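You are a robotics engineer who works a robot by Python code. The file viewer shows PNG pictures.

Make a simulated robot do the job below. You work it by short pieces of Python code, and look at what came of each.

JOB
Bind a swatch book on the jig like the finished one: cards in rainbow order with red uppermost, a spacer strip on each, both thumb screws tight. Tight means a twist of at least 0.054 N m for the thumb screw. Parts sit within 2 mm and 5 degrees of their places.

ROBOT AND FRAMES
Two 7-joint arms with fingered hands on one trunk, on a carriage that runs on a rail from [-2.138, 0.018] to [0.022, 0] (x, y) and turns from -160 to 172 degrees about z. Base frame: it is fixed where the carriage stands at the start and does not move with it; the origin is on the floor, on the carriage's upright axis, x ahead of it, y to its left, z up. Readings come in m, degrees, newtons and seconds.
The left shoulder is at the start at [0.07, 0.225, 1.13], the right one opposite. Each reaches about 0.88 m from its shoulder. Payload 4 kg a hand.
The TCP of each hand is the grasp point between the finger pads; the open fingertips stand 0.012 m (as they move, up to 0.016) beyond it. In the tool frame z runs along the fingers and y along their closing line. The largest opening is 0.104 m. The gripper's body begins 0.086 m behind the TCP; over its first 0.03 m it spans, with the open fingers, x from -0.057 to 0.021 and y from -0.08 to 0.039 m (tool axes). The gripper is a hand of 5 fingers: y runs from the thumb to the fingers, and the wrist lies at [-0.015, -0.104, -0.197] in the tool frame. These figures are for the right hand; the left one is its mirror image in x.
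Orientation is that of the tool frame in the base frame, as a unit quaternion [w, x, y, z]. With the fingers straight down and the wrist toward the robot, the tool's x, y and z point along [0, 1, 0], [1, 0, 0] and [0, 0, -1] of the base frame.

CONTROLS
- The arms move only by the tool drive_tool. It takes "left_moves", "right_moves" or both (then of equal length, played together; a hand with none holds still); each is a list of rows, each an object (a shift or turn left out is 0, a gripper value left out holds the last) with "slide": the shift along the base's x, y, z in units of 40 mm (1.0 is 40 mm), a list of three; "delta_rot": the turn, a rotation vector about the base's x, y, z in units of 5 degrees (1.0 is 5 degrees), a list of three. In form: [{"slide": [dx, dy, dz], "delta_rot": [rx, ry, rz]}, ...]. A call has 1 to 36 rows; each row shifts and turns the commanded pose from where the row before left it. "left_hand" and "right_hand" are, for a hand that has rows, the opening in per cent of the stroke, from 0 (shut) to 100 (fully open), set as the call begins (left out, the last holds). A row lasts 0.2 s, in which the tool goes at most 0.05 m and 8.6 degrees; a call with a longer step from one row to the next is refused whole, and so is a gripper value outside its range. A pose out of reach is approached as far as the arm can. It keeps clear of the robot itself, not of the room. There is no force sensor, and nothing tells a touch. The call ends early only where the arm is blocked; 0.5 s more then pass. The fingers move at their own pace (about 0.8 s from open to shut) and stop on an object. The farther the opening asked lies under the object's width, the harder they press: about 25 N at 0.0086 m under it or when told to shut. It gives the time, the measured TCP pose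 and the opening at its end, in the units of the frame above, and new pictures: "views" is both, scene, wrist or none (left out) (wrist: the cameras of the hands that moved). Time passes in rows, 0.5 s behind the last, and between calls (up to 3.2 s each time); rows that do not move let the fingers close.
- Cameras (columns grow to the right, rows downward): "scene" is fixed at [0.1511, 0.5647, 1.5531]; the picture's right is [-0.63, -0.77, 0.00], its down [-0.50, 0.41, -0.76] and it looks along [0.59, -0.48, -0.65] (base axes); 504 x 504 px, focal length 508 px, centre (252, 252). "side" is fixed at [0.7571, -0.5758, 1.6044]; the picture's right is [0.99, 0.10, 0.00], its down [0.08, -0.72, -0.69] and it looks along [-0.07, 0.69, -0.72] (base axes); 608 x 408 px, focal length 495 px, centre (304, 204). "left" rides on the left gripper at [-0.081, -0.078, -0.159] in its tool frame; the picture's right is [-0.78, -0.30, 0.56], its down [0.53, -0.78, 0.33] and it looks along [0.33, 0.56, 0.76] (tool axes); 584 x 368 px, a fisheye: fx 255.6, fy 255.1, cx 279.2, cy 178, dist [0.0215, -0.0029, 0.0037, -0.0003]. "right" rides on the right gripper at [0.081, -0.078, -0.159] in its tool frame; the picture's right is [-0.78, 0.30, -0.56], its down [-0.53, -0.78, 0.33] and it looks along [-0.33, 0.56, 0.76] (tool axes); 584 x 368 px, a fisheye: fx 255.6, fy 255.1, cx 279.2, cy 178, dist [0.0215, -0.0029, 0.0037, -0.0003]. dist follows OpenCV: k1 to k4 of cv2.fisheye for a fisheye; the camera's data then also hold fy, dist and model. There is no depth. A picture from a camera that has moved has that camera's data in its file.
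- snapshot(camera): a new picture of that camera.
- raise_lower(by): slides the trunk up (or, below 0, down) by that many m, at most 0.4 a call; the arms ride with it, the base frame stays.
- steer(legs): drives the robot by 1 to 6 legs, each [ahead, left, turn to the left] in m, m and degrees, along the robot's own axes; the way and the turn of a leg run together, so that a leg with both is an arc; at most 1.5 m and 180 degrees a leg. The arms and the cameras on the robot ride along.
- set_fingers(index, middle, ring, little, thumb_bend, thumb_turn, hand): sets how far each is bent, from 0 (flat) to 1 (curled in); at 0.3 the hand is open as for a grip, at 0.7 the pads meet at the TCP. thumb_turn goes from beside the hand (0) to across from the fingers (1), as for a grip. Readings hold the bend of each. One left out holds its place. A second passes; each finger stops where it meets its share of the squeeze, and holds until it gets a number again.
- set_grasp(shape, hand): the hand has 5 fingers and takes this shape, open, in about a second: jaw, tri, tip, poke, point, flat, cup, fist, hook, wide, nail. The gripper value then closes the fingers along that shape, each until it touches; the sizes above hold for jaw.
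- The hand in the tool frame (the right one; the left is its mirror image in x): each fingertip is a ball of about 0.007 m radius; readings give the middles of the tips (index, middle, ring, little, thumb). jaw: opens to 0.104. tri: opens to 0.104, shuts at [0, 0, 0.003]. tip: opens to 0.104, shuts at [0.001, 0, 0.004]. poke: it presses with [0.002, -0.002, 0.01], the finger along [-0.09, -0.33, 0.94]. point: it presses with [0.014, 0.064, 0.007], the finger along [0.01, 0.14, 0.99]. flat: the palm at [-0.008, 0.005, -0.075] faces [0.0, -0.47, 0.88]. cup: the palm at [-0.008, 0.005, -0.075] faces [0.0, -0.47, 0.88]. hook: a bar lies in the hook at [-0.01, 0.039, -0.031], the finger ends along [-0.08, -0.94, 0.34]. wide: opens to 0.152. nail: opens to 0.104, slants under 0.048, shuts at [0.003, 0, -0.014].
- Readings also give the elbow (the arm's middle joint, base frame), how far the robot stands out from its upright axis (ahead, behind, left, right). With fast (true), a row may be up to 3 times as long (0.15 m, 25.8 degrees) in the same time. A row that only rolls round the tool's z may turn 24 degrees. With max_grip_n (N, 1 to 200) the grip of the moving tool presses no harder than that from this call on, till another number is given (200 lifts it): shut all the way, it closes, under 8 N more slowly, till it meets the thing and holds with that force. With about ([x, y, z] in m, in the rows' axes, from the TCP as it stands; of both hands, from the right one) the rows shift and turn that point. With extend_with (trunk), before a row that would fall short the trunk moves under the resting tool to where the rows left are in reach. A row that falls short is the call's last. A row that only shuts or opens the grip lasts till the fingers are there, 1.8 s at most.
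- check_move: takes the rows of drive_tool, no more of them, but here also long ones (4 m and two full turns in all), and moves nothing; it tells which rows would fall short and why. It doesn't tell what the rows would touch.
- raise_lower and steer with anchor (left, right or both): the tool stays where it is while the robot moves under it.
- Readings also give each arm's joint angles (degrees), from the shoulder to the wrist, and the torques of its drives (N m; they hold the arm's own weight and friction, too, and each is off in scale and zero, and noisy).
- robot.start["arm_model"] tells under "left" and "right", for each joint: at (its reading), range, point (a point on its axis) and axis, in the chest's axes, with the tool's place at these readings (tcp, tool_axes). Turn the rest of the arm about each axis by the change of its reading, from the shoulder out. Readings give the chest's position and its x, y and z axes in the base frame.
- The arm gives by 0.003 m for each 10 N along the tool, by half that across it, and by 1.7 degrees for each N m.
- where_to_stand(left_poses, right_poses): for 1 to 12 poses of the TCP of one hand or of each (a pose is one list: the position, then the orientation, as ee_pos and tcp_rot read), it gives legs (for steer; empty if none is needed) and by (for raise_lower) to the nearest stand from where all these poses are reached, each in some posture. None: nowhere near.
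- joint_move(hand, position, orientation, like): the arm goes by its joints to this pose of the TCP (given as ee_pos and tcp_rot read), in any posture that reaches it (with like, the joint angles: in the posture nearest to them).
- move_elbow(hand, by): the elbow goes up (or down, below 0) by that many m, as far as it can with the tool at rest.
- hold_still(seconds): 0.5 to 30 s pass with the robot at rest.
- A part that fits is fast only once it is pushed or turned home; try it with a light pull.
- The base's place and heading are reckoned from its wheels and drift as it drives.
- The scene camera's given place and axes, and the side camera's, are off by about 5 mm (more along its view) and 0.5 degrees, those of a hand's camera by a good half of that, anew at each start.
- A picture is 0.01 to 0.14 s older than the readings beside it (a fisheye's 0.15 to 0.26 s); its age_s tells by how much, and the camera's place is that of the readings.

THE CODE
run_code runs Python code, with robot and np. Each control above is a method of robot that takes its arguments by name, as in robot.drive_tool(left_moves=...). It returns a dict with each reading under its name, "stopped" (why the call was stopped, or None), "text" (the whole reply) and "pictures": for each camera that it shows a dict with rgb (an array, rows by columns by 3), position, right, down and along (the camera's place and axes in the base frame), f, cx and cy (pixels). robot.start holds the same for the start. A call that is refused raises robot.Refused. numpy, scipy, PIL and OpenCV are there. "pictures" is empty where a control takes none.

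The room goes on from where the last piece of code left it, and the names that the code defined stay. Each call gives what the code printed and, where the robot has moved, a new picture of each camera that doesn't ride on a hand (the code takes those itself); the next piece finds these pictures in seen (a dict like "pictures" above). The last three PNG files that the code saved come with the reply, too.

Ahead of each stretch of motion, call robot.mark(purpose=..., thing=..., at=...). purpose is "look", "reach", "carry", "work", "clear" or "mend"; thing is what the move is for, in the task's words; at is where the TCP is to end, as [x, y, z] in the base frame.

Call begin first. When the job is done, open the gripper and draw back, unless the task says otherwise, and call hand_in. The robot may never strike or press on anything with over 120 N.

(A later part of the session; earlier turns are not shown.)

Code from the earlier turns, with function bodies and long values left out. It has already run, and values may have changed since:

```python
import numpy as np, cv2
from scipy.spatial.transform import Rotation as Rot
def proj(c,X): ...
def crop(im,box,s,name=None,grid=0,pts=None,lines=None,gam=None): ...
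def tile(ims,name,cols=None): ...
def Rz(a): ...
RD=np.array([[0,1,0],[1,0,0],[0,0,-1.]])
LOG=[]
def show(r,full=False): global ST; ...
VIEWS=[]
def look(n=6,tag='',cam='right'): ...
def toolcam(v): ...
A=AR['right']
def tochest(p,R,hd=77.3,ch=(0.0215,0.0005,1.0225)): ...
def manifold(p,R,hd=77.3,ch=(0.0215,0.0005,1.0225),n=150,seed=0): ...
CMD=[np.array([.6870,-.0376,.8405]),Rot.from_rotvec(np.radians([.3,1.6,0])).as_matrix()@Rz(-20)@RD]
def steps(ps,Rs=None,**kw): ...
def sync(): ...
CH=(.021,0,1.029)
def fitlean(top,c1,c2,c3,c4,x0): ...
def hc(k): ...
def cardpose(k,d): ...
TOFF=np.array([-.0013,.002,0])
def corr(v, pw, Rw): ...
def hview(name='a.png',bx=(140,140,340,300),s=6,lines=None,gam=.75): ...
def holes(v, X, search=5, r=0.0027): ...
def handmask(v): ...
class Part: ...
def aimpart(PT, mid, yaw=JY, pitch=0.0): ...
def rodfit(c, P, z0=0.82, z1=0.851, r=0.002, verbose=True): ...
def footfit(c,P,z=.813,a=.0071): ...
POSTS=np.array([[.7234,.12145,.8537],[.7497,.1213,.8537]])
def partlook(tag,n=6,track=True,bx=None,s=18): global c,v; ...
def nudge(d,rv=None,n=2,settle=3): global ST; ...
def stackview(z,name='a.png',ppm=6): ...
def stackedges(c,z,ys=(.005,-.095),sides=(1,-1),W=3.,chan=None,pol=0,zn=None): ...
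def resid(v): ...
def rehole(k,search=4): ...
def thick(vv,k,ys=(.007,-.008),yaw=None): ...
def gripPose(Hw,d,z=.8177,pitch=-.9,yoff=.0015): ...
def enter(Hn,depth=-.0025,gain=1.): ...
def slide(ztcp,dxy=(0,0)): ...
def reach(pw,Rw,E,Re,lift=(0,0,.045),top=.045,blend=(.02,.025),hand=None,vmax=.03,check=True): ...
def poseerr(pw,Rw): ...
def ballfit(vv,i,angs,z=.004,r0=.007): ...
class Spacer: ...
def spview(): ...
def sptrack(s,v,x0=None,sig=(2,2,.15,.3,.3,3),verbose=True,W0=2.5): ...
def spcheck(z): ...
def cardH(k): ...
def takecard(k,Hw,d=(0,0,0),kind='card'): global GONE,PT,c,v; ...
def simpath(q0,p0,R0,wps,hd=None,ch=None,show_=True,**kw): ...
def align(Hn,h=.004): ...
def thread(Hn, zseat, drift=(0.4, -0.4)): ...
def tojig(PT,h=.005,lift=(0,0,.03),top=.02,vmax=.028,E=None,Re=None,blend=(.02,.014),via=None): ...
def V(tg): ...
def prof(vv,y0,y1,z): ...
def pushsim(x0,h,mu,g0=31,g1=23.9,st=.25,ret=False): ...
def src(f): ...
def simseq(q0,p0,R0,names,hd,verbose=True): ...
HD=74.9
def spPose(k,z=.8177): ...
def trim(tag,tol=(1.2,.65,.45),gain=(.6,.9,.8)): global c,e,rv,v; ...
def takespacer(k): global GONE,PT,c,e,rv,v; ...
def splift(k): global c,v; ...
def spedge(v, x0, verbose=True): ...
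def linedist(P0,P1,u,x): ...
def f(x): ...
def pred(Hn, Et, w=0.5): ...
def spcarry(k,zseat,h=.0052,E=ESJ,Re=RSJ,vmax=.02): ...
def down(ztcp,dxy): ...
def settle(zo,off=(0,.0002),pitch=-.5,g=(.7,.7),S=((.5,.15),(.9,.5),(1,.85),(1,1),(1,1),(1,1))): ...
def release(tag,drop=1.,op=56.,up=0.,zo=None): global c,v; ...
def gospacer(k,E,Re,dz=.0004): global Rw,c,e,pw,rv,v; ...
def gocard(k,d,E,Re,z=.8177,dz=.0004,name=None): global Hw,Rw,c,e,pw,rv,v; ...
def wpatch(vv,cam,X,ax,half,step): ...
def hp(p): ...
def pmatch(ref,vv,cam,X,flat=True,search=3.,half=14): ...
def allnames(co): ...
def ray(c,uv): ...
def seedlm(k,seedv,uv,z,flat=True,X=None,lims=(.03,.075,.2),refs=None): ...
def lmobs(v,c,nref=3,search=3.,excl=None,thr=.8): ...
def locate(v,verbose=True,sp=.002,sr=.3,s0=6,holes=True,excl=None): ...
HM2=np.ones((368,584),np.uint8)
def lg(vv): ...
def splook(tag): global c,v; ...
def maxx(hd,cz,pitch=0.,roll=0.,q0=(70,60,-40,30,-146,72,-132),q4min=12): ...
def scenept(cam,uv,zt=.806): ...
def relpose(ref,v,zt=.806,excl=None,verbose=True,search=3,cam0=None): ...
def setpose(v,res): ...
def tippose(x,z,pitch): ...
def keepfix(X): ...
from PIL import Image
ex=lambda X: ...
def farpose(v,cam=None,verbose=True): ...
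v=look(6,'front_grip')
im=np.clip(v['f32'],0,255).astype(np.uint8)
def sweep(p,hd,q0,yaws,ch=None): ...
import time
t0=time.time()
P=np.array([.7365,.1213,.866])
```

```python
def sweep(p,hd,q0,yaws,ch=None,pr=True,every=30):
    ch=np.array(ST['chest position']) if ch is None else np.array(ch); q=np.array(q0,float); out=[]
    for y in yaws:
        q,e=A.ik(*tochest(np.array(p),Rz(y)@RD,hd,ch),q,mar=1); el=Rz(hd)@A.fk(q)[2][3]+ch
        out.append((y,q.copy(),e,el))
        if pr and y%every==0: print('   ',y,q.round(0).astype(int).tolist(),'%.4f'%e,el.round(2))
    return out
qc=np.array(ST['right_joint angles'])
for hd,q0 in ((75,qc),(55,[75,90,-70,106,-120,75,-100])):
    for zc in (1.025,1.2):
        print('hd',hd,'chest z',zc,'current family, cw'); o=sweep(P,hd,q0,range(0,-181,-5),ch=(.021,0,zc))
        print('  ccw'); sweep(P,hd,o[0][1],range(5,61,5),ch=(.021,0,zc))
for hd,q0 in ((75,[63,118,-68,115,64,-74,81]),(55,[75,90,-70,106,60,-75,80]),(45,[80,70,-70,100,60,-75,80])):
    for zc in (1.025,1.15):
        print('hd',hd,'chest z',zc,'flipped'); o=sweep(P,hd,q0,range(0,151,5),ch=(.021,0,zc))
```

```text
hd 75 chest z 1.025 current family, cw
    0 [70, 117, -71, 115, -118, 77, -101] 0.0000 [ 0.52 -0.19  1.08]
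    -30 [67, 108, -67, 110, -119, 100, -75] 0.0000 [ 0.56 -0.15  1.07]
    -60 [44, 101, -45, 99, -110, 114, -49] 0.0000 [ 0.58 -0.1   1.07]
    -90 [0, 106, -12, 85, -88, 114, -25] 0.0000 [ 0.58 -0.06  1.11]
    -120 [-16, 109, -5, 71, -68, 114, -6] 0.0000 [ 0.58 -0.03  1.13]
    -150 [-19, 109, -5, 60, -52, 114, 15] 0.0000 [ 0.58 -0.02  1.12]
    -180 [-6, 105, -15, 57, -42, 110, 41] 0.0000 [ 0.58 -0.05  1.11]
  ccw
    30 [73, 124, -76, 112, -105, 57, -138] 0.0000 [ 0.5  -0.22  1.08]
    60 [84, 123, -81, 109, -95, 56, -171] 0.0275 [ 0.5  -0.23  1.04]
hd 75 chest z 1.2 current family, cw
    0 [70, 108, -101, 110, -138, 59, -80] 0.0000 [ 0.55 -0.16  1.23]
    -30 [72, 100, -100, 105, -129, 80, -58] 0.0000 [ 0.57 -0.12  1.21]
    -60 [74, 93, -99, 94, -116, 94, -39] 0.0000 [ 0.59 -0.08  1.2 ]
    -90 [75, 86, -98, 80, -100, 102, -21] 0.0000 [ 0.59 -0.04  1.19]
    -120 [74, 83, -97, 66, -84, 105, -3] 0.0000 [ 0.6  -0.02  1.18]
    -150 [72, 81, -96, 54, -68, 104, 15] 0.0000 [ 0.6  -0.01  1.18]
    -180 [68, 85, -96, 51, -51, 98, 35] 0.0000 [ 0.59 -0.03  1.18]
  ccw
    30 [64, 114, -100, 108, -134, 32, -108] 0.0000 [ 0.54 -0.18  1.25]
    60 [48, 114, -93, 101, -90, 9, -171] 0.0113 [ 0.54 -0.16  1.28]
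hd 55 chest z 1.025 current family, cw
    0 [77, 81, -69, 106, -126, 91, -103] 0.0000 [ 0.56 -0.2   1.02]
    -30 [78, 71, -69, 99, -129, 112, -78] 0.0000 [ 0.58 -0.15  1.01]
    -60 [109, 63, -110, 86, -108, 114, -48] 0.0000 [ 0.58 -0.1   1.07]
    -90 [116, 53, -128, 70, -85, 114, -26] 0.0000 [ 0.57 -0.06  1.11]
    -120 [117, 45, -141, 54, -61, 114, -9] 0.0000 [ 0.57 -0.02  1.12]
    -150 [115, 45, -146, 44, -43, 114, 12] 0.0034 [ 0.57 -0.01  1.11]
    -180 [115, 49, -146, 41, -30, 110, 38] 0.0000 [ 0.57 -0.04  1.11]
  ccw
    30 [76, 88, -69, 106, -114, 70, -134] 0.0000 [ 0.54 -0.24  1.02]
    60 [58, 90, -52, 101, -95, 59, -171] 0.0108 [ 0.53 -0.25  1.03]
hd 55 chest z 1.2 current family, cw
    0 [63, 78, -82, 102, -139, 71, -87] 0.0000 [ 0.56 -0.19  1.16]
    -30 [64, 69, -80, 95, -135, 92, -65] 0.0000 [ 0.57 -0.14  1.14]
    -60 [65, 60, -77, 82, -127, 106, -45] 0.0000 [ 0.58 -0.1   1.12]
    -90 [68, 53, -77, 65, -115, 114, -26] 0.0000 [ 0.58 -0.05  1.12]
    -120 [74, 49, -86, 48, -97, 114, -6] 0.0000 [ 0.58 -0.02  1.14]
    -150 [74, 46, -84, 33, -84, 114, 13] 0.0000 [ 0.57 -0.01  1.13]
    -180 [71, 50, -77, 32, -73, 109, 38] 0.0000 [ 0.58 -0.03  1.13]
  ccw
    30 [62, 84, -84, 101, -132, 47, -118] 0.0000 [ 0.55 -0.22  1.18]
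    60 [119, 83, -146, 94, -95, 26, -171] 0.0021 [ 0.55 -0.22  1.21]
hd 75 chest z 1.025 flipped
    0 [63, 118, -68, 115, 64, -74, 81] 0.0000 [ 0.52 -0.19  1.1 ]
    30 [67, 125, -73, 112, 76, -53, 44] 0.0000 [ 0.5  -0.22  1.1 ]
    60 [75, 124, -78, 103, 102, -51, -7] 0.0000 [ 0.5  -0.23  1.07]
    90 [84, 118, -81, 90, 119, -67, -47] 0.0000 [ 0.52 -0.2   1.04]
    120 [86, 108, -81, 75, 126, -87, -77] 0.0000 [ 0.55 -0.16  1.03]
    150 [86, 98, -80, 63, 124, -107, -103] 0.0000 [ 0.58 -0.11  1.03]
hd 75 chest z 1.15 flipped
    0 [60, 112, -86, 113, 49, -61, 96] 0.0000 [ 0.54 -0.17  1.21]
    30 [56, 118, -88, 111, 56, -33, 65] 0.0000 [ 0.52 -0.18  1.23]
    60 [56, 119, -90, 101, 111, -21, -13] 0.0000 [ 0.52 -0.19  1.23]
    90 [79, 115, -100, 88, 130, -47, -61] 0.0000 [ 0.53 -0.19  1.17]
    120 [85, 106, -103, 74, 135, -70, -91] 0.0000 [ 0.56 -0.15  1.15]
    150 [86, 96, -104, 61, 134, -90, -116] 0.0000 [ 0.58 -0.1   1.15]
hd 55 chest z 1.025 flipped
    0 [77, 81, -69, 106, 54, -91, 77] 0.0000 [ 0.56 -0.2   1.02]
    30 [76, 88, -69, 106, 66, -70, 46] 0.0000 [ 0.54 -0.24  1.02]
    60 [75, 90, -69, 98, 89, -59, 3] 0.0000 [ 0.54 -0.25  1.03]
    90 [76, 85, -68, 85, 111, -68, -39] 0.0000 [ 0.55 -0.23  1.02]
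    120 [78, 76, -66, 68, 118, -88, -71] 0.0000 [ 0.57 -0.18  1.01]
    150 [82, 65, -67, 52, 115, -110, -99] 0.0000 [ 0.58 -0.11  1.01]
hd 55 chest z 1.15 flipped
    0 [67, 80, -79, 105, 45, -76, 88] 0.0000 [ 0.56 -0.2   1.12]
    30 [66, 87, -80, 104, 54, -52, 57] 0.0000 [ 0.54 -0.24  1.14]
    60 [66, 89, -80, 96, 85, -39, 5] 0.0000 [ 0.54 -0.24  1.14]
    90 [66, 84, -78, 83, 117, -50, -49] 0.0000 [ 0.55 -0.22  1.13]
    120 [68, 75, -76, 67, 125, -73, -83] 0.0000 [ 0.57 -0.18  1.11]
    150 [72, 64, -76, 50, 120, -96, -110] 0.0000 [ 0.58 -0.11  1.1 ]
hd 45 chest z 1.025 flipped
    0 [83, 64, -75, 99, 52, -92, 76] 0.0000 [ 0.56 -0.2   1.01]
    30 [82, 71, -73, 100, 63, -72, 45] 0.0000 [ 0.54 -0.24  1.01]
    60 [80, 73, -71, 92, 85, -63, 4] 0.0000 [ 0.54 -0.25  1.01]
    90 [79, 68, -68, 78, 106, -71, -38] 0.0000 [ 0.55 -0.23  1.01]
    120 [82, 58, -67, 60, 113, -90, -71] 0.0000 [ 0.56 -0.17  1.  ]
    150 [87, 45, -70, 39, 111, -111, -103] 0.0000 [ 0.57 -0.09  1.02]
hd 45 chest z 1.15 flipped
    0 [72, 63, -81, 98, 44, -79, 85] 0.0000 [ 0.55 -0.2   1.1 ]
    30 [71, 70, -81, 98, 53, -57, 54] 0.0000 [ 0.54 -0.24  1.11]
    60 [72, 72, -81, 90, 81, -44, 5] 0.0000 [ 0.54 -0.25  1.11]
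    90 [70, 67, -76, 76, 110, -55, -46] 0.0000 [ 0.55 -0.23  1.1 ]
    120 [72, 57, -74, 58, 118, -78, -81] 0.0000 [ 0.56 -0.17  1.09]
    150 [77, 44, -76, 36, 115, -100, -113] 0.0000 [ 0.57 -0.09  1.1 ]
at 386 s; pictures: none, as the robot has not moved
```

```python
SC=np.array([[.7148,-.0738,.819],[.715,-.117,.819]])
def simseq(q,seq,zc,hd=74.9,p=None,yaw=None,pr=True):
    # seq of (p,yaw,chest z or None)
    q=np.array(q,float); worst=np.full(7,999.)
    for (p1,y1,z1) in seq:
        z1=zc if z1 is None else z1; n=int(max(np.linalg.norm(np.array(p1)-p)/.01,abs(y1-yaw)/3,abs(z1-zc)/.01,1)); em=0
        for s in np.linspace(0,1,n+1)[1:]:
            q,e=A.ik(*tochest(p+(np.array(p1)-p)*s,Rz(yaw+(y1-yaw)*s)@RD,hd,np.array([.021,0,zc+(z1-zc)*s])),q,mar=1); em=max(em,e)
            worst=np.minimum(worst,np.minimum(q-A.rng[:,0],A.rng[:,1]-q))
        p=np.array(p1); yaw=y1; zc=z1
        if pr: print('  ',p.round(3),y1,q.round(0).astype(int).tolist(),'%.4f'%em,(Rz(hd)@A.fk(q)[2][3]+[.021,0,zc]).round(2))
    print('  worst',worst.round(0)); return q
for zc in (1.2,1.26,1.32):
    print('chest',zc)
    p0=np.array([.7358,.0636,.858])
    seq=[(p0+[0,0,.04],-3,None),(p0+[0,0,.04],-3,zc),(SC[0]+[0,0,.05],0,None),(SC[0],0,None),(SC[0]+[0,0,.07],0,None),(POSTS[1]+[0,0,.015],0,None),(POSTS[1]+[0,0,.015],-90,None),(POSTS[1]+[0,0,.015],-180,None),(POSTS[1]+[0,0,.015],0,None),(POSTS[1]+[0,0,.015],-180,None),
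         (SC[1]+[0,0,.07],-36,None),(SC[1],-36,None),(SC[1]+[0,0,.07],-36,None),(POSTS[0]+[0,0,.015],-36,None),(POSTS[0]+[0,0,.015],-144,None)]
    simseq(qc,seq,1.025,p=p0,yaw=-3)
print(ST['left_ee_pos'],ST['left_elbow'])
for L in LOG:
    if L.get('right_shape') in('tip','nail'): print(L['clock'],L['right_shape'],L['right_width'],[L['right_fingertips'][i] for i in (0,1,4)])
```

```text
4] 0.0000 [ 0.57 -0.13  1.26]
   [0.75  0.121 0.869] -90 [80, 80, -115, 71, -95, 91, -22] 0.0000 [ 0.6  -0.01  1.24]
   [0.75  0.121 0.869] -180 [64, 75, -107, 35, -41, 95, 25] 0.0000 [0.59 0.02 1.21]
   [0.75  0.121 0.869] 0 [79, 103, -117, 102, -143, 53, -75] 0.0000 [ 0.57 -0.13  1.26]
   [0.75  0.121 0.869] -180 [65, 75, -108, 35, -41, 95, 24] 0.0000 [0.59 0.02 1.21]
   [ 0.715 -0.117  0.889] -36 [62, 125, -116, 110, -139, 53, -52] 0.0000 [ 0.49 -0.22  1.34]
   [ 0.715 -0.117  0.819] -36 [68, 115, -130, 102, -146, 49, -41] 0.0000 [ 0.53 -0.19  1.3 ]
   [ 0.715 -0.117  0.889] -36 [62, 125, -116, 110, -139, 53, -52] 0.0000 [ 0.49 -0.22  1.34]
   [0.723 0.121 0.869] -36 [69, 94, -105, 101, -129, 77, -46] 0.0000 [ 0.58 -0.08  1.26]
   [0.723 0.121 0.869] -144 [66, 78, -100, 54, -66, 97, 10] 0.0000 [0.59 0.   1.22]
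  worst [84. 16. 11. 27.  1. 17. 66.]
chest 1.32
   [0.736 0.064 0.898] -3 [71, 126, -69, 116, -113, 78, -106] 0.0000 [ 0.49 -0.23  1.09]
   [0.736 0.064 0.898] -3 [72, 105, -120, 104, -151, 48, -63] 0.0000 [ 0.56 -0.15  1.33]
   [ 0.715 -0.074  0.869] 0 [90, 128, -139, 102, -163, 35, -77] 0.0000 [ 0.47 -0.25  1.3 ]
   [ 0.715 -0.074  0.819] 0 [111, 137, -146, 95, -163, 37, -95] 0.0000 [ 0.43 -0.26  1.22]
   [ 0.715 -0.074  0.889] 0 [98, 137, -134, 105, -155, 40, -97] 0.0000 [ 0.43 -0.28  1.27]
   [0.75  0.121 0.869] 0 [99, 97, -146, 95, -149, 48, -65] 0.0000 [ 0.58 -0.1   1.3 ]
   [0.75  0.121 0.869] -90 [85, 70, -139, 63, -81, 76, -23] 0.0000 [0.59 0.05 1.29]
   [0.75  0.121 0.869] -180 [50, 58, -116, 7, -21, 100, 13] 0.0005 [0.56 0.07 1.19]
   [0.75  0.121 0.869] 0 [98, 96, -145, 95, -149, 48, -65] 0.0005 [ 0.58 -0.1   1.3 ]
   [0.75  0.121 0.869] -180 [50, 58, -116, 7, -21, 100, 13] 0.0005 [0.56 0.07 1.19]
   [ 0.715 -0.117  0.889] -36 [70, 117, -129, 103, -146, 50, -44] 0.0000 [ 0.52 -0.21  1.36]
   [ 0.715 -0.117  0.819] -36 [72, 102, -146, 94, -151, 42, -24] 0.0000 [ 0.56 -0.14  1.32]
   [ 0.715 -0.117  0.889] -36 [66, 116, -127, 103, -145, 49, -41] 0.0000 [ 0.53 -0.2   1.36]
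   [0.723 0.121 0.869] -36 [73, 86, -119, 94, -129, 69, -39] 0.0000 [ 0.59 -0.05  1.3 ]
   [0.723 0.121 0.869] -144 [62, 70, -109, 44, -58, 90, 3] 0.0000 [0.59 0.04 1.25]
  worst [56. 10.  1.  5.  1. 14. 66.]
[-0.2187, 0.4559, 0.9648] [-0.4781, 0.2635, 0.9515]
14.7 tip 0.0977 [[-0.0005, 0.058, 0.002], [-0.0092, -0.0026, -0.0434], [-0.0001, -0.0589, 0.0027]]
18.9 tip 0.0244 [[-0.0005, 0.0202, 0.0042], [-0.0085, -0.0046, -0.047], [-0.0002, -0.0208, 0.003]]
20.3 tip 0.0243 [[-0.0005, 0.0202, 0.0042], [-0.0085, -0.0046, -0.047], [-0.0002, -0.0208, 0.003]]
22.6 tip 0.0243 [[-0.0005, 0.0202, 0.0042], [-0.0085, -0.0046, -0.047], [-0.0002, -0.0208, 0.003]]
23.9 tip 0.0243 [[-0.0005, 0.0202, 0.0042], [-0.0085, -0.0046, -0.047], [-0.0002, -0.0208, 0.003]]
24.5 tip 0.0243 [[-0.0005, 0.0202, 0.0042], [-0.0085, -0.0046, -0.047], [-0.0002, -0.0208, 0.003]]
25.8 tip 0.0004 [[0.0029, 0.0012, 0.003], [-0.0088, -0.0033, -0.0496], [-0.0004, -0.0083, 0.001]]
26.7 tip 0.0001 [[0.0029, 0.0012, 0.003], [-0.0085, -0.0032, -0.0573], [-0.0007, -0.0064, 0.0017]]
29.2 tip 0.0234 [[-0.0004, 0.0205, 0.0051], [-0.0093, -0.0021, -0.047], [0.0, -0.0208, 0.003]]
31.3 tip 0.0271 [[-0.0008, 0.0197, 0.0033], [-0.0093, -0.0021, -0.047], [0.0, -0.0208, 0.003]]
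33.0 tip 0.0245 [[0.0002, 0.0197, 0.0042], [-0.0093, -0.0021, -0.047], [0.0, -0.0208, 0.003]]
34.8 tip 0.0236 [[0.0002, 0.0197, 0.0042], [-0.0093, -0.0021, -0.047], [0.0, -0.0208, 0.003]]
37.0 tip 0.0248 [[0.0002, 0.0197, 0.0042], [-0.0093, -0.0021, -0.047], [0.0, -0.0208, 0.003]]
38.6 tip 0.0248 [[0.0002, 0.0197, 0.0042], [-0.0093, -0.0021, -0.047], [0.0, -0.0208, 0.003]]
40.5 tip 0.0257 [[0.0002, 0.0197, 0.0042], [-0.0093, -0.0021, -0.047], [0.0, -0.0208, 0.003]]
42.0 tip 0.0257 [[0.0002, 0.0197, 0.0042], [-0.0093, -0.0021, -0.047], [0.0, -0.0208, 0.003]]
43.9 tip 0.0257 [[0.0002, 0.0197, 0.0042], [-0.0093, -0.0021, -0.047], [0.0, -0.0208, 0.003]]
45.2 tip 0.0264 [[0.0002, 0.0197, 0.0042], [-0.0093, -0.0021, -0.047], [0.0, -0.0208, 0.003]]
46.7 tip 0.0254 [[0.0002, 0.0197, 0.0042], [-0.0093, -0.0021, -0.047], [0.0, -0.0208, 0.003]]
48.4 tip 0.0247 [[0.0002, 0.0197, 0.0042], [-0.0093, -0.0021, -0.047], [0.0, -0.0208, 0.003]]
50.1 tip 0.025 [[0.0002, 0.0197, 0.0042], [-0.0093, -0.0021, -0.047], [0.0, -0.0208, 0.003]]
53.0 tip 0.026 [[0.0002, 0.0197, 0.0042], [-0.0093, -0.0021, -0.047], [0.0, -0.0208, 0.003]]
55.0 tip 0.026 [[0.0002, 0.0197, 0.0042], [-0.0093, -0.0021, -0.047], [0.0, -0.0208, 0.003]]
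58.3 tip 0.0259 [[0.0002, 0.0197, 0.0042], [-0.0093, -0.0021, -0.047], [0.0, -0.0208, 0.003]]
61.2 tip 0.0259 [[0.0002, 0.0197, 0.0042], [-0.0093, -0.0021, -0.047], [0.0, -0.0208, 0.003]]
64.0 tip 0.0262 [[0.0002, 0.0197, 0.0042], [-0.0093, -0.0021, -0.047], [0.0, -0.0208, 0.003]]
66.7 tip 0.0262 [[0.0002, 0.0197, 0.0042], [-0.0093, -0.0021, -0.047], [0.0, -0.0208, 0.003]]
68.4 tip 0.0262 [[0.0002, 0.0197, 0.0042], [-0.0093, -0.0021, -0.047], [0.0, -0.0208, 0.003]]
70.9 tip 0.0262 [[0.0002, 0.0197, 0.0042], [-0.0093, -0.0021, -0.047], [0.0, -0.0208, 0.003]]
71.8 nail 0.0959 [[0.0001, 0.0569, 0.0036], [-0.0093, -0.0021, -0.047], [0.0006, -0.0592, 0.002]]
77.6 nail 0.0147 [[0.0024, 0.0138, -0.0141], [-0.0087, -0.0044, -0.048], [0.0024, -0.0157, -0.016]]
79.6 nail 0.0138 [[0.0033, 0.0142, -0.0126], [-0.0094, -0.0038, -0.0465], [0.0018, -0.0147, -0.0151]]
80.5 nail 0.0136 [[0.0033, 0.0142, -0.0126], [-0.0094, -0.0038, -0.0465], [0.0028, -0.0148, -0.0151]]
81.8 nail 0.0033 [[0.0036, 0.0091, -0.0133], [-0.0094, -0.0038, -0.0465], [0.003, -0.0097, -0.0158]]
82.6 nail 0.0005 [[0.0042, 0.0071, -0.0132], [-0.0094, -0.0048, -0.0489], [0.0025, -0.0077, -0.0147]]
84.1 nail 0.0004 [[0.0042, 0.0071, -0.0132], [-0.0084, -0.0039, -0.0532], [0.0025, -0.0077, -0.0147]]
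86.5 nail 0.0004 [[0.0042, 0.0071, -0.0132], [-0.0084, -0.0039, -0.0532], [0.0025, -0.0077, -0.0147]]
89.1 nail 0.0003 [[0.0042, 0.0071, -0.0132], [-0.0084, -0.0039, -0.0532], [0.0025, -0.0077, -0.0147]]
92.5 nail 0.0003 [[0.0042, 0.0071, -0.0132], [-0.0084, -0.0039, -0.0532], [0.0025, -0.0077, -0.0147]]
95.3 nail 0.0003 [[0.0042, 0.0071, -0.0132], [-0.0084, -0.0039, -0.0532], [0.0025, -0.0077, -0.0147]]
96.8 nail 0.0003 [[0.0042, 0.0071, -0.0132], [-0.0084, -0.0039, -0.0532], [0.0021, -0.0081, -0.0145]]
98.3 nail 0.0003 [[0.0042, 0.0071, -0.0132], [-0.0084, -0.0039, -0.0532], [0.003, -0.0081, -0.0154]]
99.7 nail 0.0162 [[0.0026, 0.0159, -0.0123], [-0.008, -0.0042, -0.0485], [0.0026, -0.016, -0.0143]]
101.1 nail 0.0162 [[0.0026, 0.0159, -0.0123], [-0.008, -0.0042, -0.0485], [0.0026, -0.016, -0.0143]]
104.9 nail 0.023 [[0.0033, 0.0187, -0.0125], [-0.008, -0.0042, -0.0485], [0.0029, -0.0209, -0.0151]]
106.6 nail 0.023 [[0.0033, 0.0187, -0.0125], [-0.008, -0.0042, -0.0485], [0.0029, -0.0209, -0.0151]]
107.7 nail 0.0233 [[0.0033, 0.0187, -0.0125], [-0.008, -0.0042, -0.0485], [0.0029, -0.0209, -0.0151]]
109.9 nail 0.0089 [[0.0047, 0.0112, -0.0133], [-0.0088, -0.0038, -0.0573], [0.0037, -0.0148, -0.0147]]
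111.2 nail 0.0088 [[0.0047, 0.0112, -0.0133], [-0.0088, -0.0038, -0.0573], [0.0037, -0.0148, -0.0147]]
115.9 nail 0.0088 [[0.0047, 0.0112, -0.0133], [-0.0088, -0.0038, -0.0573], [0.0018, -0.0138, -0.015]]
117.6 nail 0.0088 [[0.0047, 0.0112, -0.0133], [-0.0088, -0.0038, -0.0573], [0.0018, -0.0138, -0.015]]
119.1 nail 0.0088 [[0.0041, 0.0117, -0.0145], [-0.0088, -0.0038, -0.0573], [0.0018, -0.0138, -0.015]]
120.2 nail 0.009 [[0.0041, 0.0117, -0.0145], [-0.0088, -0.0038, -0.0573], [0.0018, -0.0138, -0.015]]
121.6 nail 0.0201 [[0.0032, 0.0165, -0.0144], [-0.0088, -0.0038, -0.0573], [0.0022, -0.0181, -0.0146]]
123.3 nail 0.0193 [[0.0032, 0.0169, -0.0138], [-0.0088, -0.0038, -0.0573], [0.0022, -0.0181, -0.0146]]
125.0 nail 0.0205 [[0.0026, 0.018, -0.0128], [-0.0089, -0.0036, -0.0474], [0.0022, -0.0181, -0.0146]]
127.2 nail 0.0205 [[0.0026, 0.018, -0.0128], [-0.0089, -0.0036, -0.0474], [0.0022, -0.0181, -0.0146]]
129.1 nail 0.0205 [[0.0026, 0.018, -0.0128], [-0.0089, -0.0036, -0.0474], [0.0022, -0.0181, -0.0146]]
at 386 s; pictures: none, as the robot has not moved
```

```python
for zc in (1.18,1.23):
    print('chest',zc)
    p0=np.array([.7358,.0636,.858])
    seq=[(p0+[0,0,.04],-3,None),(p0+[0,0,.04],-3,zc),(SC[0]+[0,0,.05],-10,None),(SC[0],-10,None),(SC[0]+[0,0,.07],-10,None),(POSTS[1]+[0,0,.015],-10,None),(POSTS[1]+[0,0,.015],-90,None),(POSTS[1]+[0,0,.015],-180,None),(POSTS[1]+[0,0,.015],0,None),
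         (SC[1]+[0,0,.07],-36,None),(SC[1],-36,None),(SC[1]+[0,0,.07],-36,None),(POSTS[0]+[0,0,.015],-36,None),(POSTS[0]+[0,0,.015],-90,None),(POSTS[0]+[0,0,.015],-144,None)]
    simseq(qc,seq,1.025,p=p0,yaw=-3)
# closest views of the screws
L=[]
for x in VIEWS:
    if 'pnp' not in x: continue
    cx=x['pnp']; u=proj(cx,SC[0]); 
    if 0<u[0]<583 and 0<u[1]<367: L.append((np.linalg.norm(cx['t']-SC[0]),x['tag'],u.round(0),HM2[int(u[1]),int(u[0])]))
print([(round(a,3),b,c_.tolist(),int(d)) for a,b,c_,d in sorted(L,key=lambda t:t[0]) if d][:12])
```

```text
chest 1.18
   [0.736 0.064 0.898] -3 [71, 126, -69, 116, -113, 78, -106] 0.0000 [ 0.49 -0.23  1.09]
   [0.736 0.064 0.898] -3 [71, 120, -96, 115, -132, 60, -88] 0.0000 [ 0.51 -0.21  1.23]
   [ 0.715 -0.074  0.869] -10 [71, 136, -109, 117, -139, 47, -86] 0.0000 [ 0.44 -0.27  1.25]
   [ 0.715 -0.074  0.819] -10 [77, 132, -119, 113, -147, 46, -80] 0.0000 [ 0.46 -0.26  1.22]
   [ 0.715 -0.074  0.889] -10 [68, 138, -105, 118, -135, 48, -88] 0.0000 [ 0.43 -0.27  1.26]
   [0.75  0.121 0.869] -10 [72, 107, -98, 108, -133, 68, -77] 0.0000 [ 0.56 -0.15  1.2 ]
   [0.75  0.121 0.869] -90 [76, 87, -95, 78, -101, 105, -24] 0.0000 [ 0.59 -0.04  1.17]
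   [0.75  0.121 0.869] -180 [70, 84, -93, 47, -54, 103, 35] 0.0000 [ 0.59 -0.03  1.16]
   [0.75  0.121 0.869] 0 [72, 110, -98, 109, -134, 60, -85] 0.0000 [ 0.55 -0.16  1.21]
   [ 0.715 -0.117  0.889] -36 [71, 137, -105, 116, -131, 64, -71] 0.0000 [ 0.44 -0.27  1.25]
   [ 0.715 -0.117  0.819] -36 [76, 130, -118, 111, -140, 60, -63] 0.0000 [ 0.46 -0.26  1.22]
   [ 0.715 -0.117  0.889] -36 [71, 137, -105, 116, -131, 64, -71] 0.0000 [ 0.44 -0.27  1.25]
   [0.723 0.121 0.869] -36 [75, 101, -98, 108, -126, 88, -54] 0.0000 [ 0.57 -0.12  1.19]
   [0.723 0.121 0.869] -90 [77, 89, -97, 85, -100, 106, -19] 0.0000 [ 0.59 -0.05  1.17]
   [0.723 0.121 0.869] -144 [76, 85, -96, 63, -72, 107, 15] 0.0000 [ 0.59 -0.03  1.17]
  worst [93.  9. 28. 26. 17.  6. 66.]
chest 1.23
   [0.736 0.064 0.898] -3 [71, 126, -69, 116, -113, 78, -106] 0.0000 [ 0.49 -0.23  1.09]
   [0.736 0.064 0.898] -3 [71, 116, -105, 112, -139, 56, -80] 0.0000 [ 0.53 -0.19  1.27]
   [ 0.715 -0.074  0.869] -10 [71, 130, -118, 113, -148, 44, -74] 0.0000 [ 0.47 -0.25  1.29]
   [ 0.715 -0.074  0.819] -10 [78, 126, -129, 108, -156, 43, -68] 0.0000 [ 0.48 -0.24  1.26]
   [ 0.715 -0.074  0.889] -10 [68, 132, -114, 115, -145, 44, -76] 0.0000 [ 0.46 -0.25  1.3 ]
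   [0.75  0.121 0.869] -10 [73, 103, -107, 104, -137, 63, -71] 0.0000 [ 0.57 -0.13  1.24]
   [0.75  0.121 0.869] -90 [76, 83, -105, 74, -99, 97, -22] 0.0000 [ 0.59 -0.02  1.21]
   [0.75  0.121 0.869] -180 [66, 79, -99, 41, -48, 98, 29] 0.0000 [ 0.59 -0.    1.19]
   [0.75  0.121 0.869] 0 [73, 105, -107, 105, -140, 55, -78] 0.0000 [ 0.56 -0.15  1.25]
   [ 0.715 -0.117  0.889] -36 [71, 131, -114, 113, -137, 59, -63] 0.0000 [ 0.46 -0.26  1.29]
   [ 0.715 -0.117  0.819] -36 [78, 124, -128, 106, -144, 55, -54] 0.0000 [ 0.49 -0.24  1.26]
   [ 0.715 -0.117  0.889] -36 [71, 131, -114, 113, -137, 59, -63] 0.0000 [ 0.46 -0.26  1.29]
   [0.723 0.121 0.869] -36 [77, 97, -108, 104, -128, 82, -50] 0.0000 [ 0.58 -0.1   1.23]
   [0.723 0.121 0.869] -90 [79, 85, -107, 81, -98, 97, -17] 0.0000 [ 0.59 -0.03  1.21]
   [0.723 0.121 0.869] -144 [75, 81, -105, 58, -67, 99, 12] 0.0000 [ 0.6  -0.01  1.21]
  worst [91. 15. 18. 27.  8. 13. 66.]
[(0.245, 'nail roll1', [298.0, 223.0], 1), (0.263, 'dragged2', [282.0, 226.0], 1), (0.266, 'nail open', [277.0, 227.0], 1), (0.267, 'pre-steer', [279.0, 228.0], 1), (0.268, 'yellow_seat', [345.0, 297.0], 1), (0.268, 'yellow_rel', [345.0, 297.0], 1), (0.269, 'dragged', [282.0, 219.0], 1), (0.269, 'hover p1', [277.0, 229.0], 1), (0.279, 'back_in2', [365.0, 302.0], 1), (0.279, 'back_rel', [365.0, 302.0], 1), (0.279, 'back_sq', [365.0, 301.0], 1), (0.28, 'purple_rel', [368.0, 298.0], 1)]
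at 386 s; pictures: none, as the robot has not moved
```

```python
sd=look(8,'side_scr','side'); sc_=look(8,'scene_scr','scene')
i1=np.clip(sd['f32'],0,255).astype(np.uint8); i2=np.clip(sc_['f32'],0,255).astype(np.uint8)
x=V('nail roll1'); i3=np.clip(x['f32'],0,255).astype(np.uint8); x=V('hover p1'); i4=np.clip(x['f32'],0,255).astype(np.uint8)
tile([crop(i1,(295,288,415,338),8,grid=10,gam=.8),crop(i2,(270,215,350,265),8,grid=10,gam=.8),crop(i3,(240,160,360,260),8,grid=10,gam=.8),crop(i4,(220,160,340,260),8,grid=10,gam=.8)],'a.png',cols=2)
```

```text
at 386 s; pictures: a.png
```

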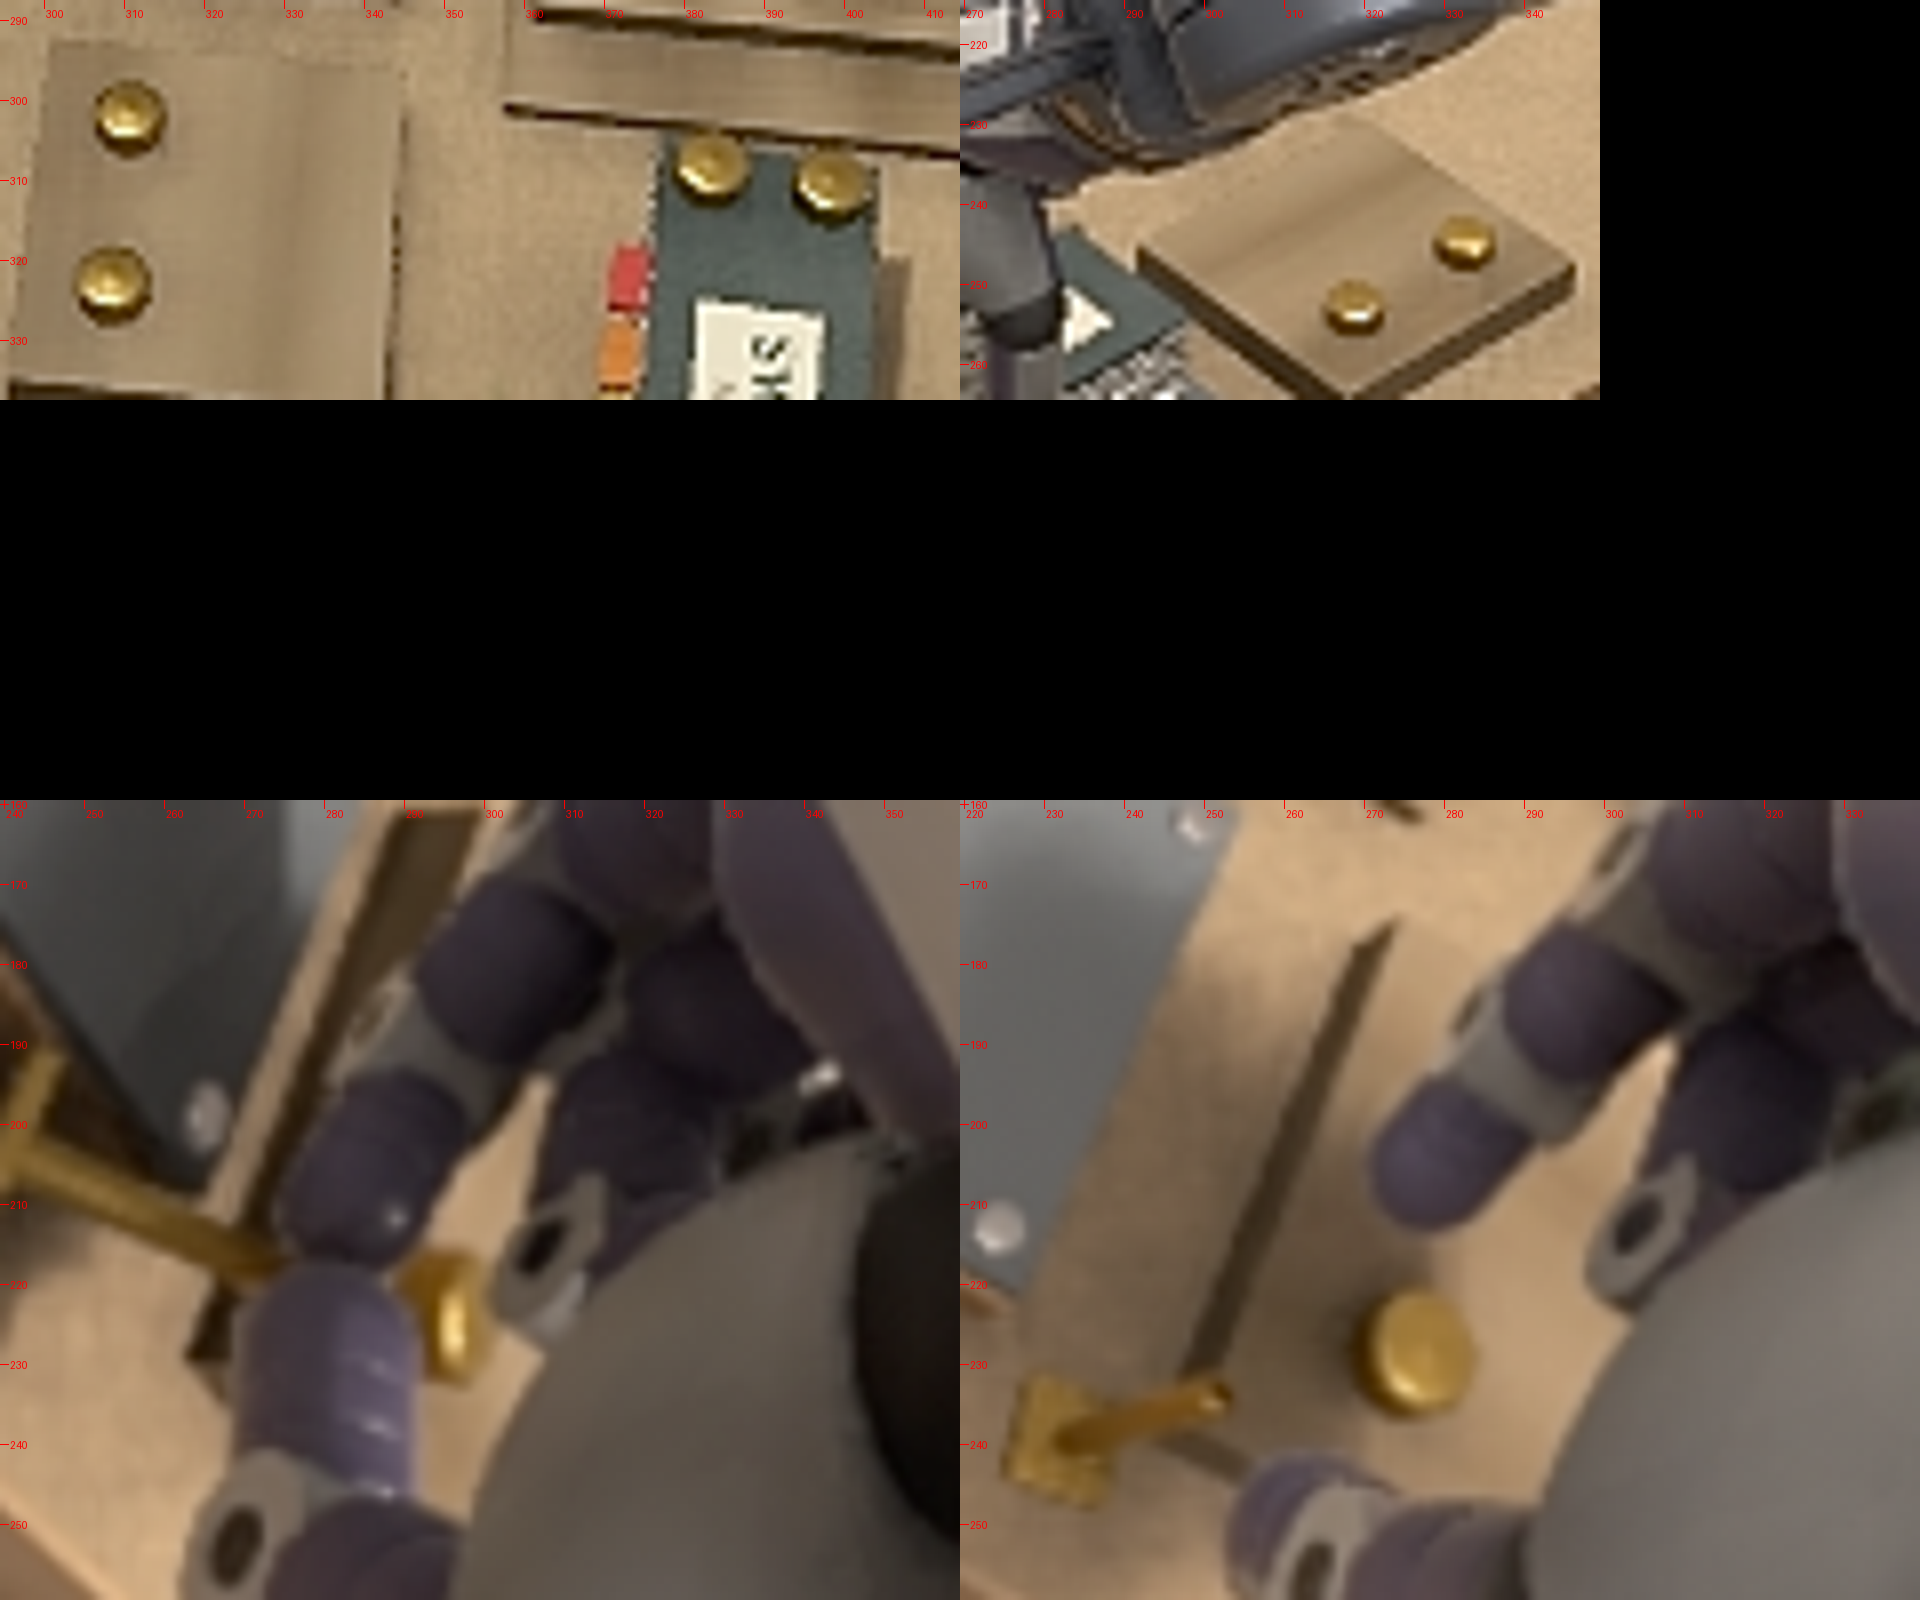

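```python
print([(x['tag']) for x in VIEWS][:70])
```

```text
['after turn', 'tip open', 'hover p1', 'at p1', 'at p1 b', 'at p1 c', 'p1 held', 'p1 fallen', 'prepoke', 'poke1', 'poke2', 'poke3', 'poke4', 'poke', 'poke', 'poke', 'poke', 'poke', 'poke', 'poke', 'poke', 'poke', 'poke', 'dragged', 'poke', 'dragged2', 'poke', 'pre-steer', 'nail open', 'nail hover', 'nail down', 'nail closed', 'nail shut', 'nail lift', 'nail roll1', 'p1 over pocket', 'p1 upright', 'p1 in pocket', 'p1 in pocket2', 'p1 released', 'hover p2', 'p2hover', 'p2low', 'p2down', 'p2grip', 'p2lift', 'p2lift2', 'p2over', 'p2near', 'p2in', 'p2in2', 'p2rel', 'p2rel2', 'p2push', 'p2push', 'p2push2', 'p2push3', 'p2push4', 'posts', 'back_hover', 'back_down', 'back_grip', 'back_lift', 'back_hov2', 'back_al1', 'back_al2', 'back_in1', 'back_in2', 'back_rel', 'back_sq']
at 386 s; pictures: none, as the robot has not moved
```

```python
ims=[]
for tg in ['at p1 c','nail hover','p2down','p2grip','p2lift2','p2rel']:
    x=V(tg); ct=toolcam(x); i_=np.clip(x['f32'],0,255).astype(np.uint8)
    T=x['tips'][[0,4]]+TOFF; an=np.linspace(0,2*np.pi,40); Ls=[]
    for t in T:
        d=t-ct['t']; d/=np.linalg.norm(d); a=np.cross(d,[0,0,1.]); a/=np.linalg.norm(a); b=np.cross(d,a)
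        Ls.append(proj(ct,t+.007*(np.outer(np.cos(an),a)+np.outer(np.sin(an),b))))
    ims.append(crop(i_,(245,180,315,265),9,grid=10,gam=.65,lines=Ls))
tile(ims,'a.png',cols=3)
```

```text
at 386 s; pictures: a.png
```

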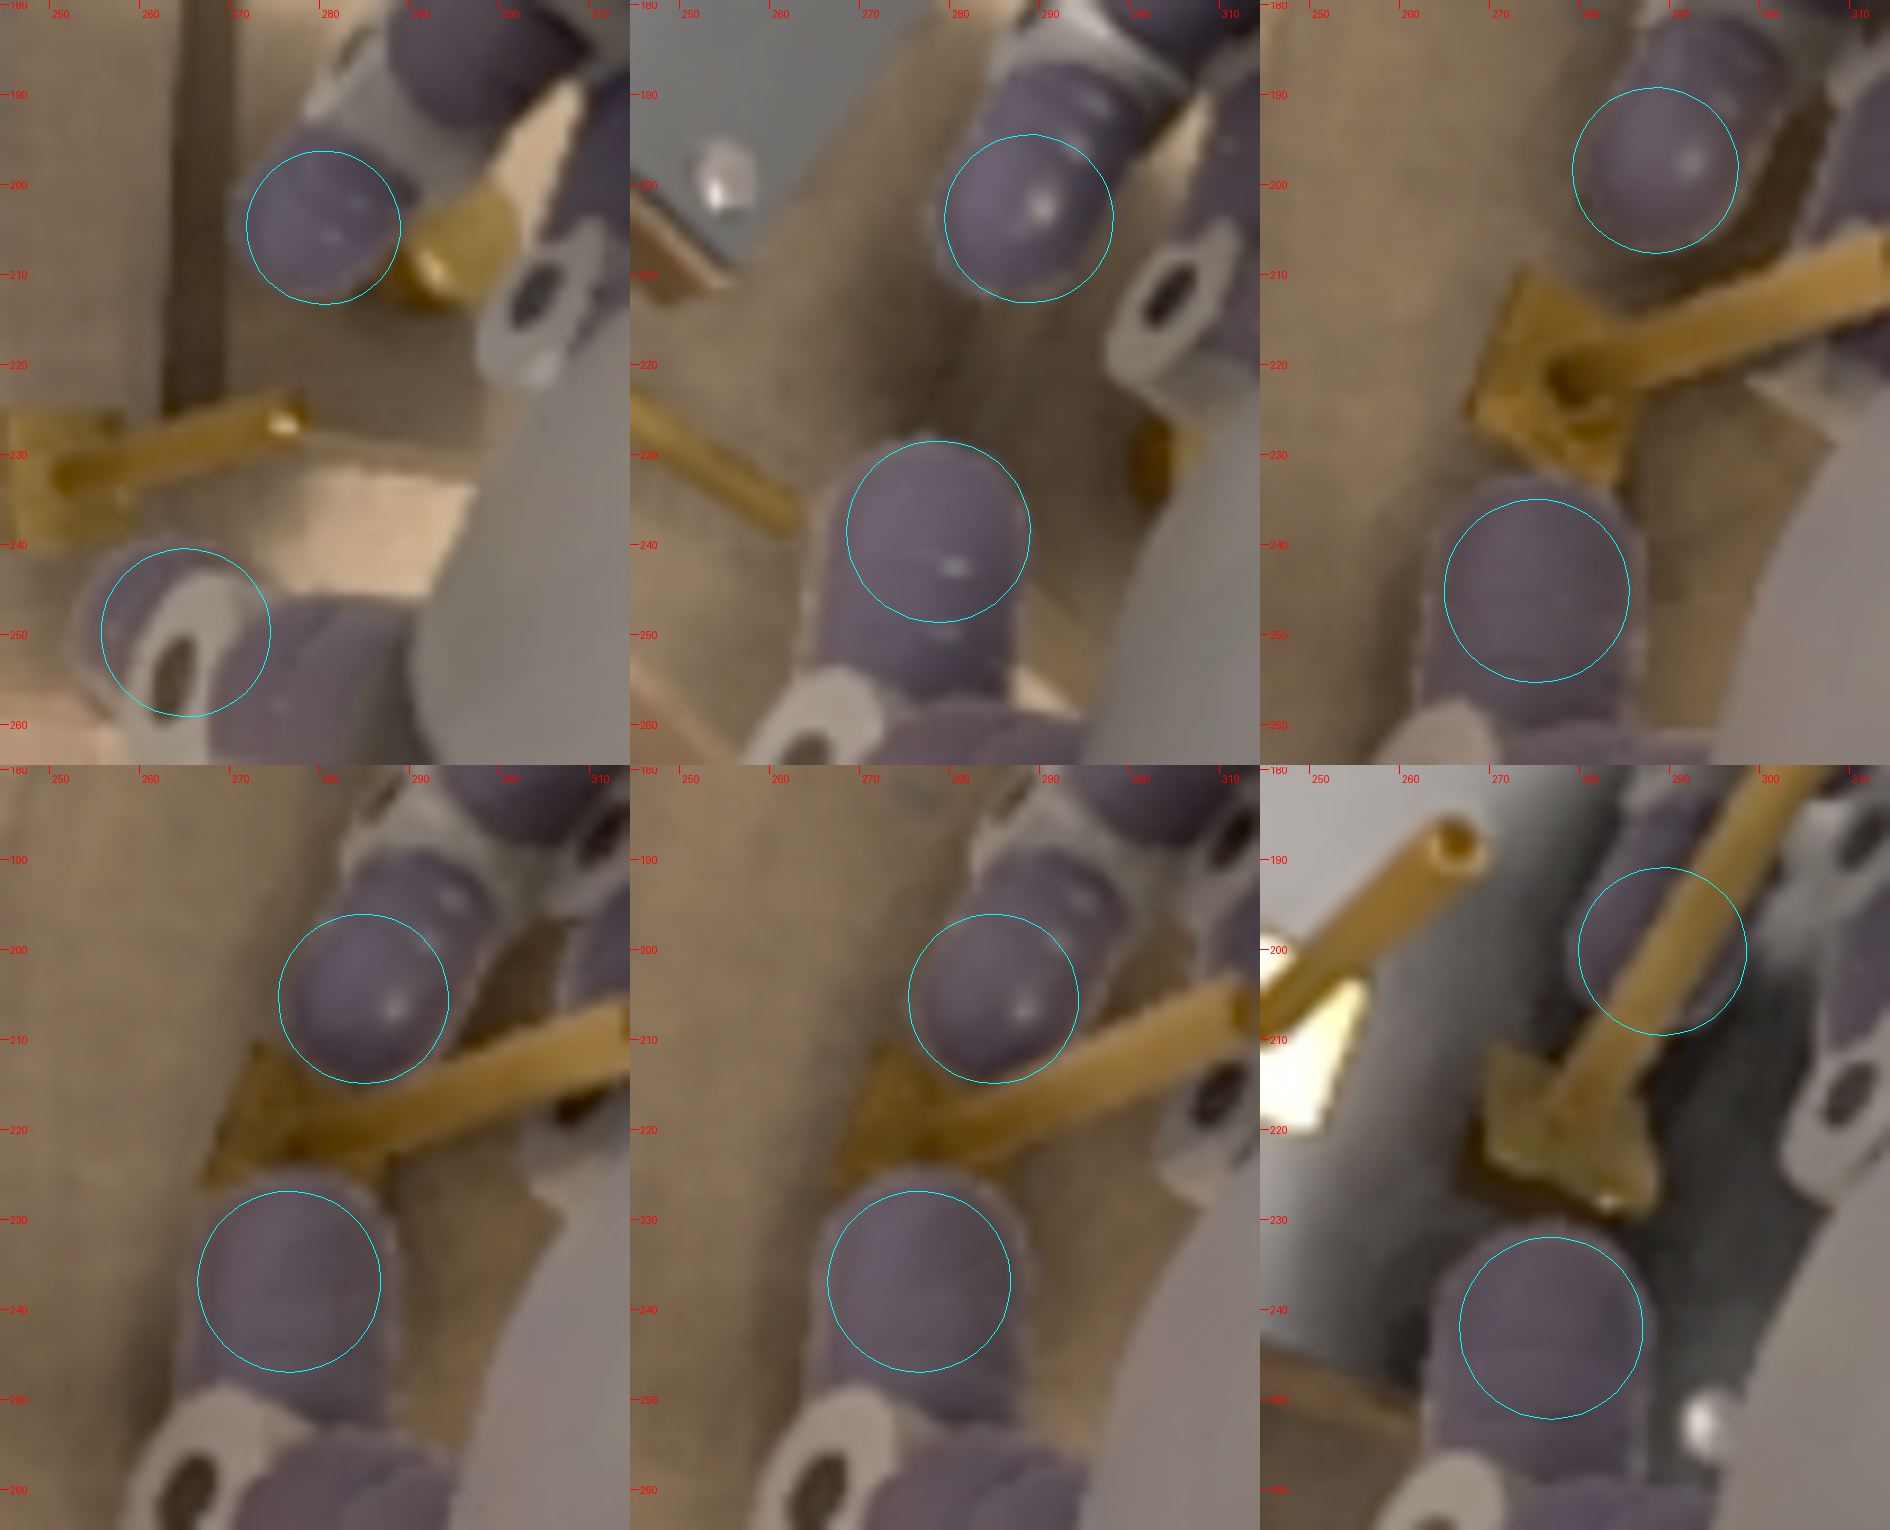

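```python
p=CMD[0].copy()
robot.mark(purpose='clear',thing='front cover',at=[float(a) for a in p+[0,0,.04]])
r=steps([p+[0,0,.008],p+[0,-.002,.024],p+[0,-.008,.04]])
robot.mark(purpose='reach',thing='first thumb screw',at=[.713,-.074,.822])
r=robot.raise_lower(by=.185,anchor='right'); show(r); print(r['text'][:300])
```

```text
t 386.6 stopped None tcp [0.7361, 0.0553, 0.8999] rotv [ 0.08 -1.38 -3.32] w 0.0591 tri
  q [71.3, 127.9, -69.6, 117.4, -114.1, 76.9, -105.9] elbow [0.4795, -0.2414, 1.0927] chest [0.0209, 0.0003, 1.0241] base [0.0221, -0.0005, 74.9]
  bend [0.47, 0.48, 0.95, 0.96, 0.47, 1.0] tips [[0.0078, 0.0355, 0.0037], [-0.0089, 0.0359, 0.0033], [-0.0252, -0.0069, -0.0548], [-0.0369, -0.0076, -0.0617], [0.0005, -0.0367, 0.0031]]
  tq [-5.11, 3.59, 9.99, 0.74, -0.9, 0.0, -0.07]
err [ 0.   1.2 -0.3]
t 389.9 stopped None tcp [0.7364, 0.0557, 0.8995] rotv [ 0.08 -1.38 -3.32] w 0.0591 tri
  q [72.2, 119.4, -102.5, 115.1, -138.9, 57.6, -82.5] elbow [0.5142, -0.21, 1.2491] chest [0.0219, -0.0005, 1.2076] base [0.0221, -0.0005, 74.9]
  bend [0.47, 0.48, 0.95, 0.96, 0.47, 1.0] tips [[0.0078, 0.0355, 0.0037], [-0.0089, 0.0359, 0.0033], [-0.0252, -0.0069, -0.0548], [-0.0369, -0.0076, -0.0617], [0.0005, -0.0367, 0.0031]]
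  tq [-3.49, 3.39, 9.66, 1.93, -0.62, 0.24, -0.07]
clock: 389.9
left_ee_pos: [-0.2177, 0.4564, 1.1503]
left_tcp_rot: [0.0, 0.132, 0.991, 0.0]
left_width: 0.1036
left_shape: jaw
left_bend: [0.3, 0.3, 0.3, 0.3, 0.3, 0.97]
left_fingertips: [[-0.006, 0.0585, 0.0027], [0.0104, 0.0587, 0.004], [0.0284, 0.0596, 0.0004], [0.042, 0.057, -0.0185], [-0.0007, -
at 390 s; pictures: scene, side
```

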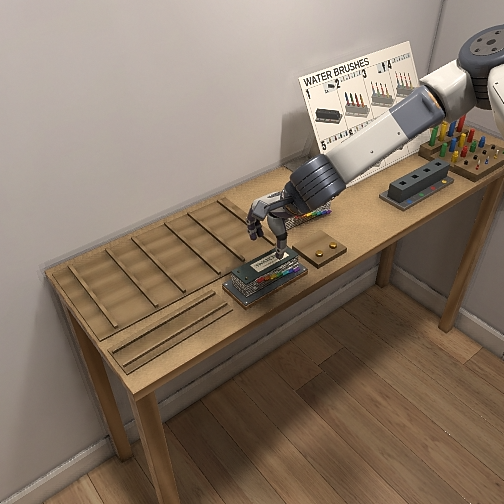

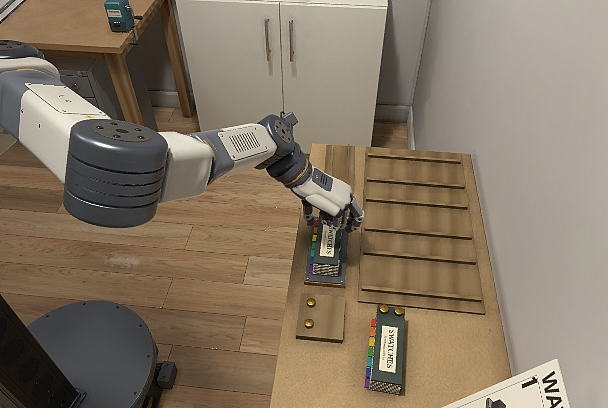

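```python
p,R=sync(); print(np.degrees(Rot.from_matrix(R@CMD[1].T).as_rotvec()))
v=look(8,'cover_up'); c=locate(v); print(v['lm'])
im=np.clip(v['f32'],0,255).astype(np.uint8)
Image.fromarray(im).resize((1752,1104),Image.BICUBIC).save('a.png')
print(ST["right joints allow a turn about the tool's z of"])
```

```text
cmd by check [0.7356 0.0548 0.8999] mine [0.7361 0.0541 0.9002]
[-0.10947962  0.13931242  0.18914849]
pnp n 22 d mm [-0.66  0.63 -1.39] deg [-0.05  0.06 -0.07] rms 0.21
true tcp [0.7357 0.0562 0.8978] true-cmd [-0.35  2.11 -2.44] [0.13 0.24 0.39] holes 2 lm 20
{'r1': [0.26, -0.37], 'r2': [0.32, -0.26], 'r3': [0.17, -0.06], 's1': [-0.12, 0.24], 's2': [-0.01, -0.09], 's3': [0.07, -0.08], 's4': [0.17, 0.18], 'g1': [-0.15, 0.63], 'g2': [-0.36, 0.18], 'fl1': [0.01, -0.05], 'fl2': [-0.0, -0.1], 'r4': [0.05, 0.09], 'f5': [-0.13, -0.02], 'f6': [-0.17, -0.02], 'b1': [-0.25, 0.02], 'b2': [0.15, -0.05], 'w1': [0.07, -0.17], 'w2': [-0.15, 0.02], 'w3': [0.14, -0.15], 'w4': [-0.01, -0.11]}
Traceback (most recent call last):
  File "code300", line 5, in <module>
    print(ST["right joints allow a turn about the tool's z of"])
          ~~^^^^^^^^^^^^^^^^^^^^^^^^^^^^^^^^^^^^^^^^^^^^^^^^^^^
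KeyError: "right joints allow a turn about the tool's z of"
at 390 s; pictures: scene, side, a.png
```

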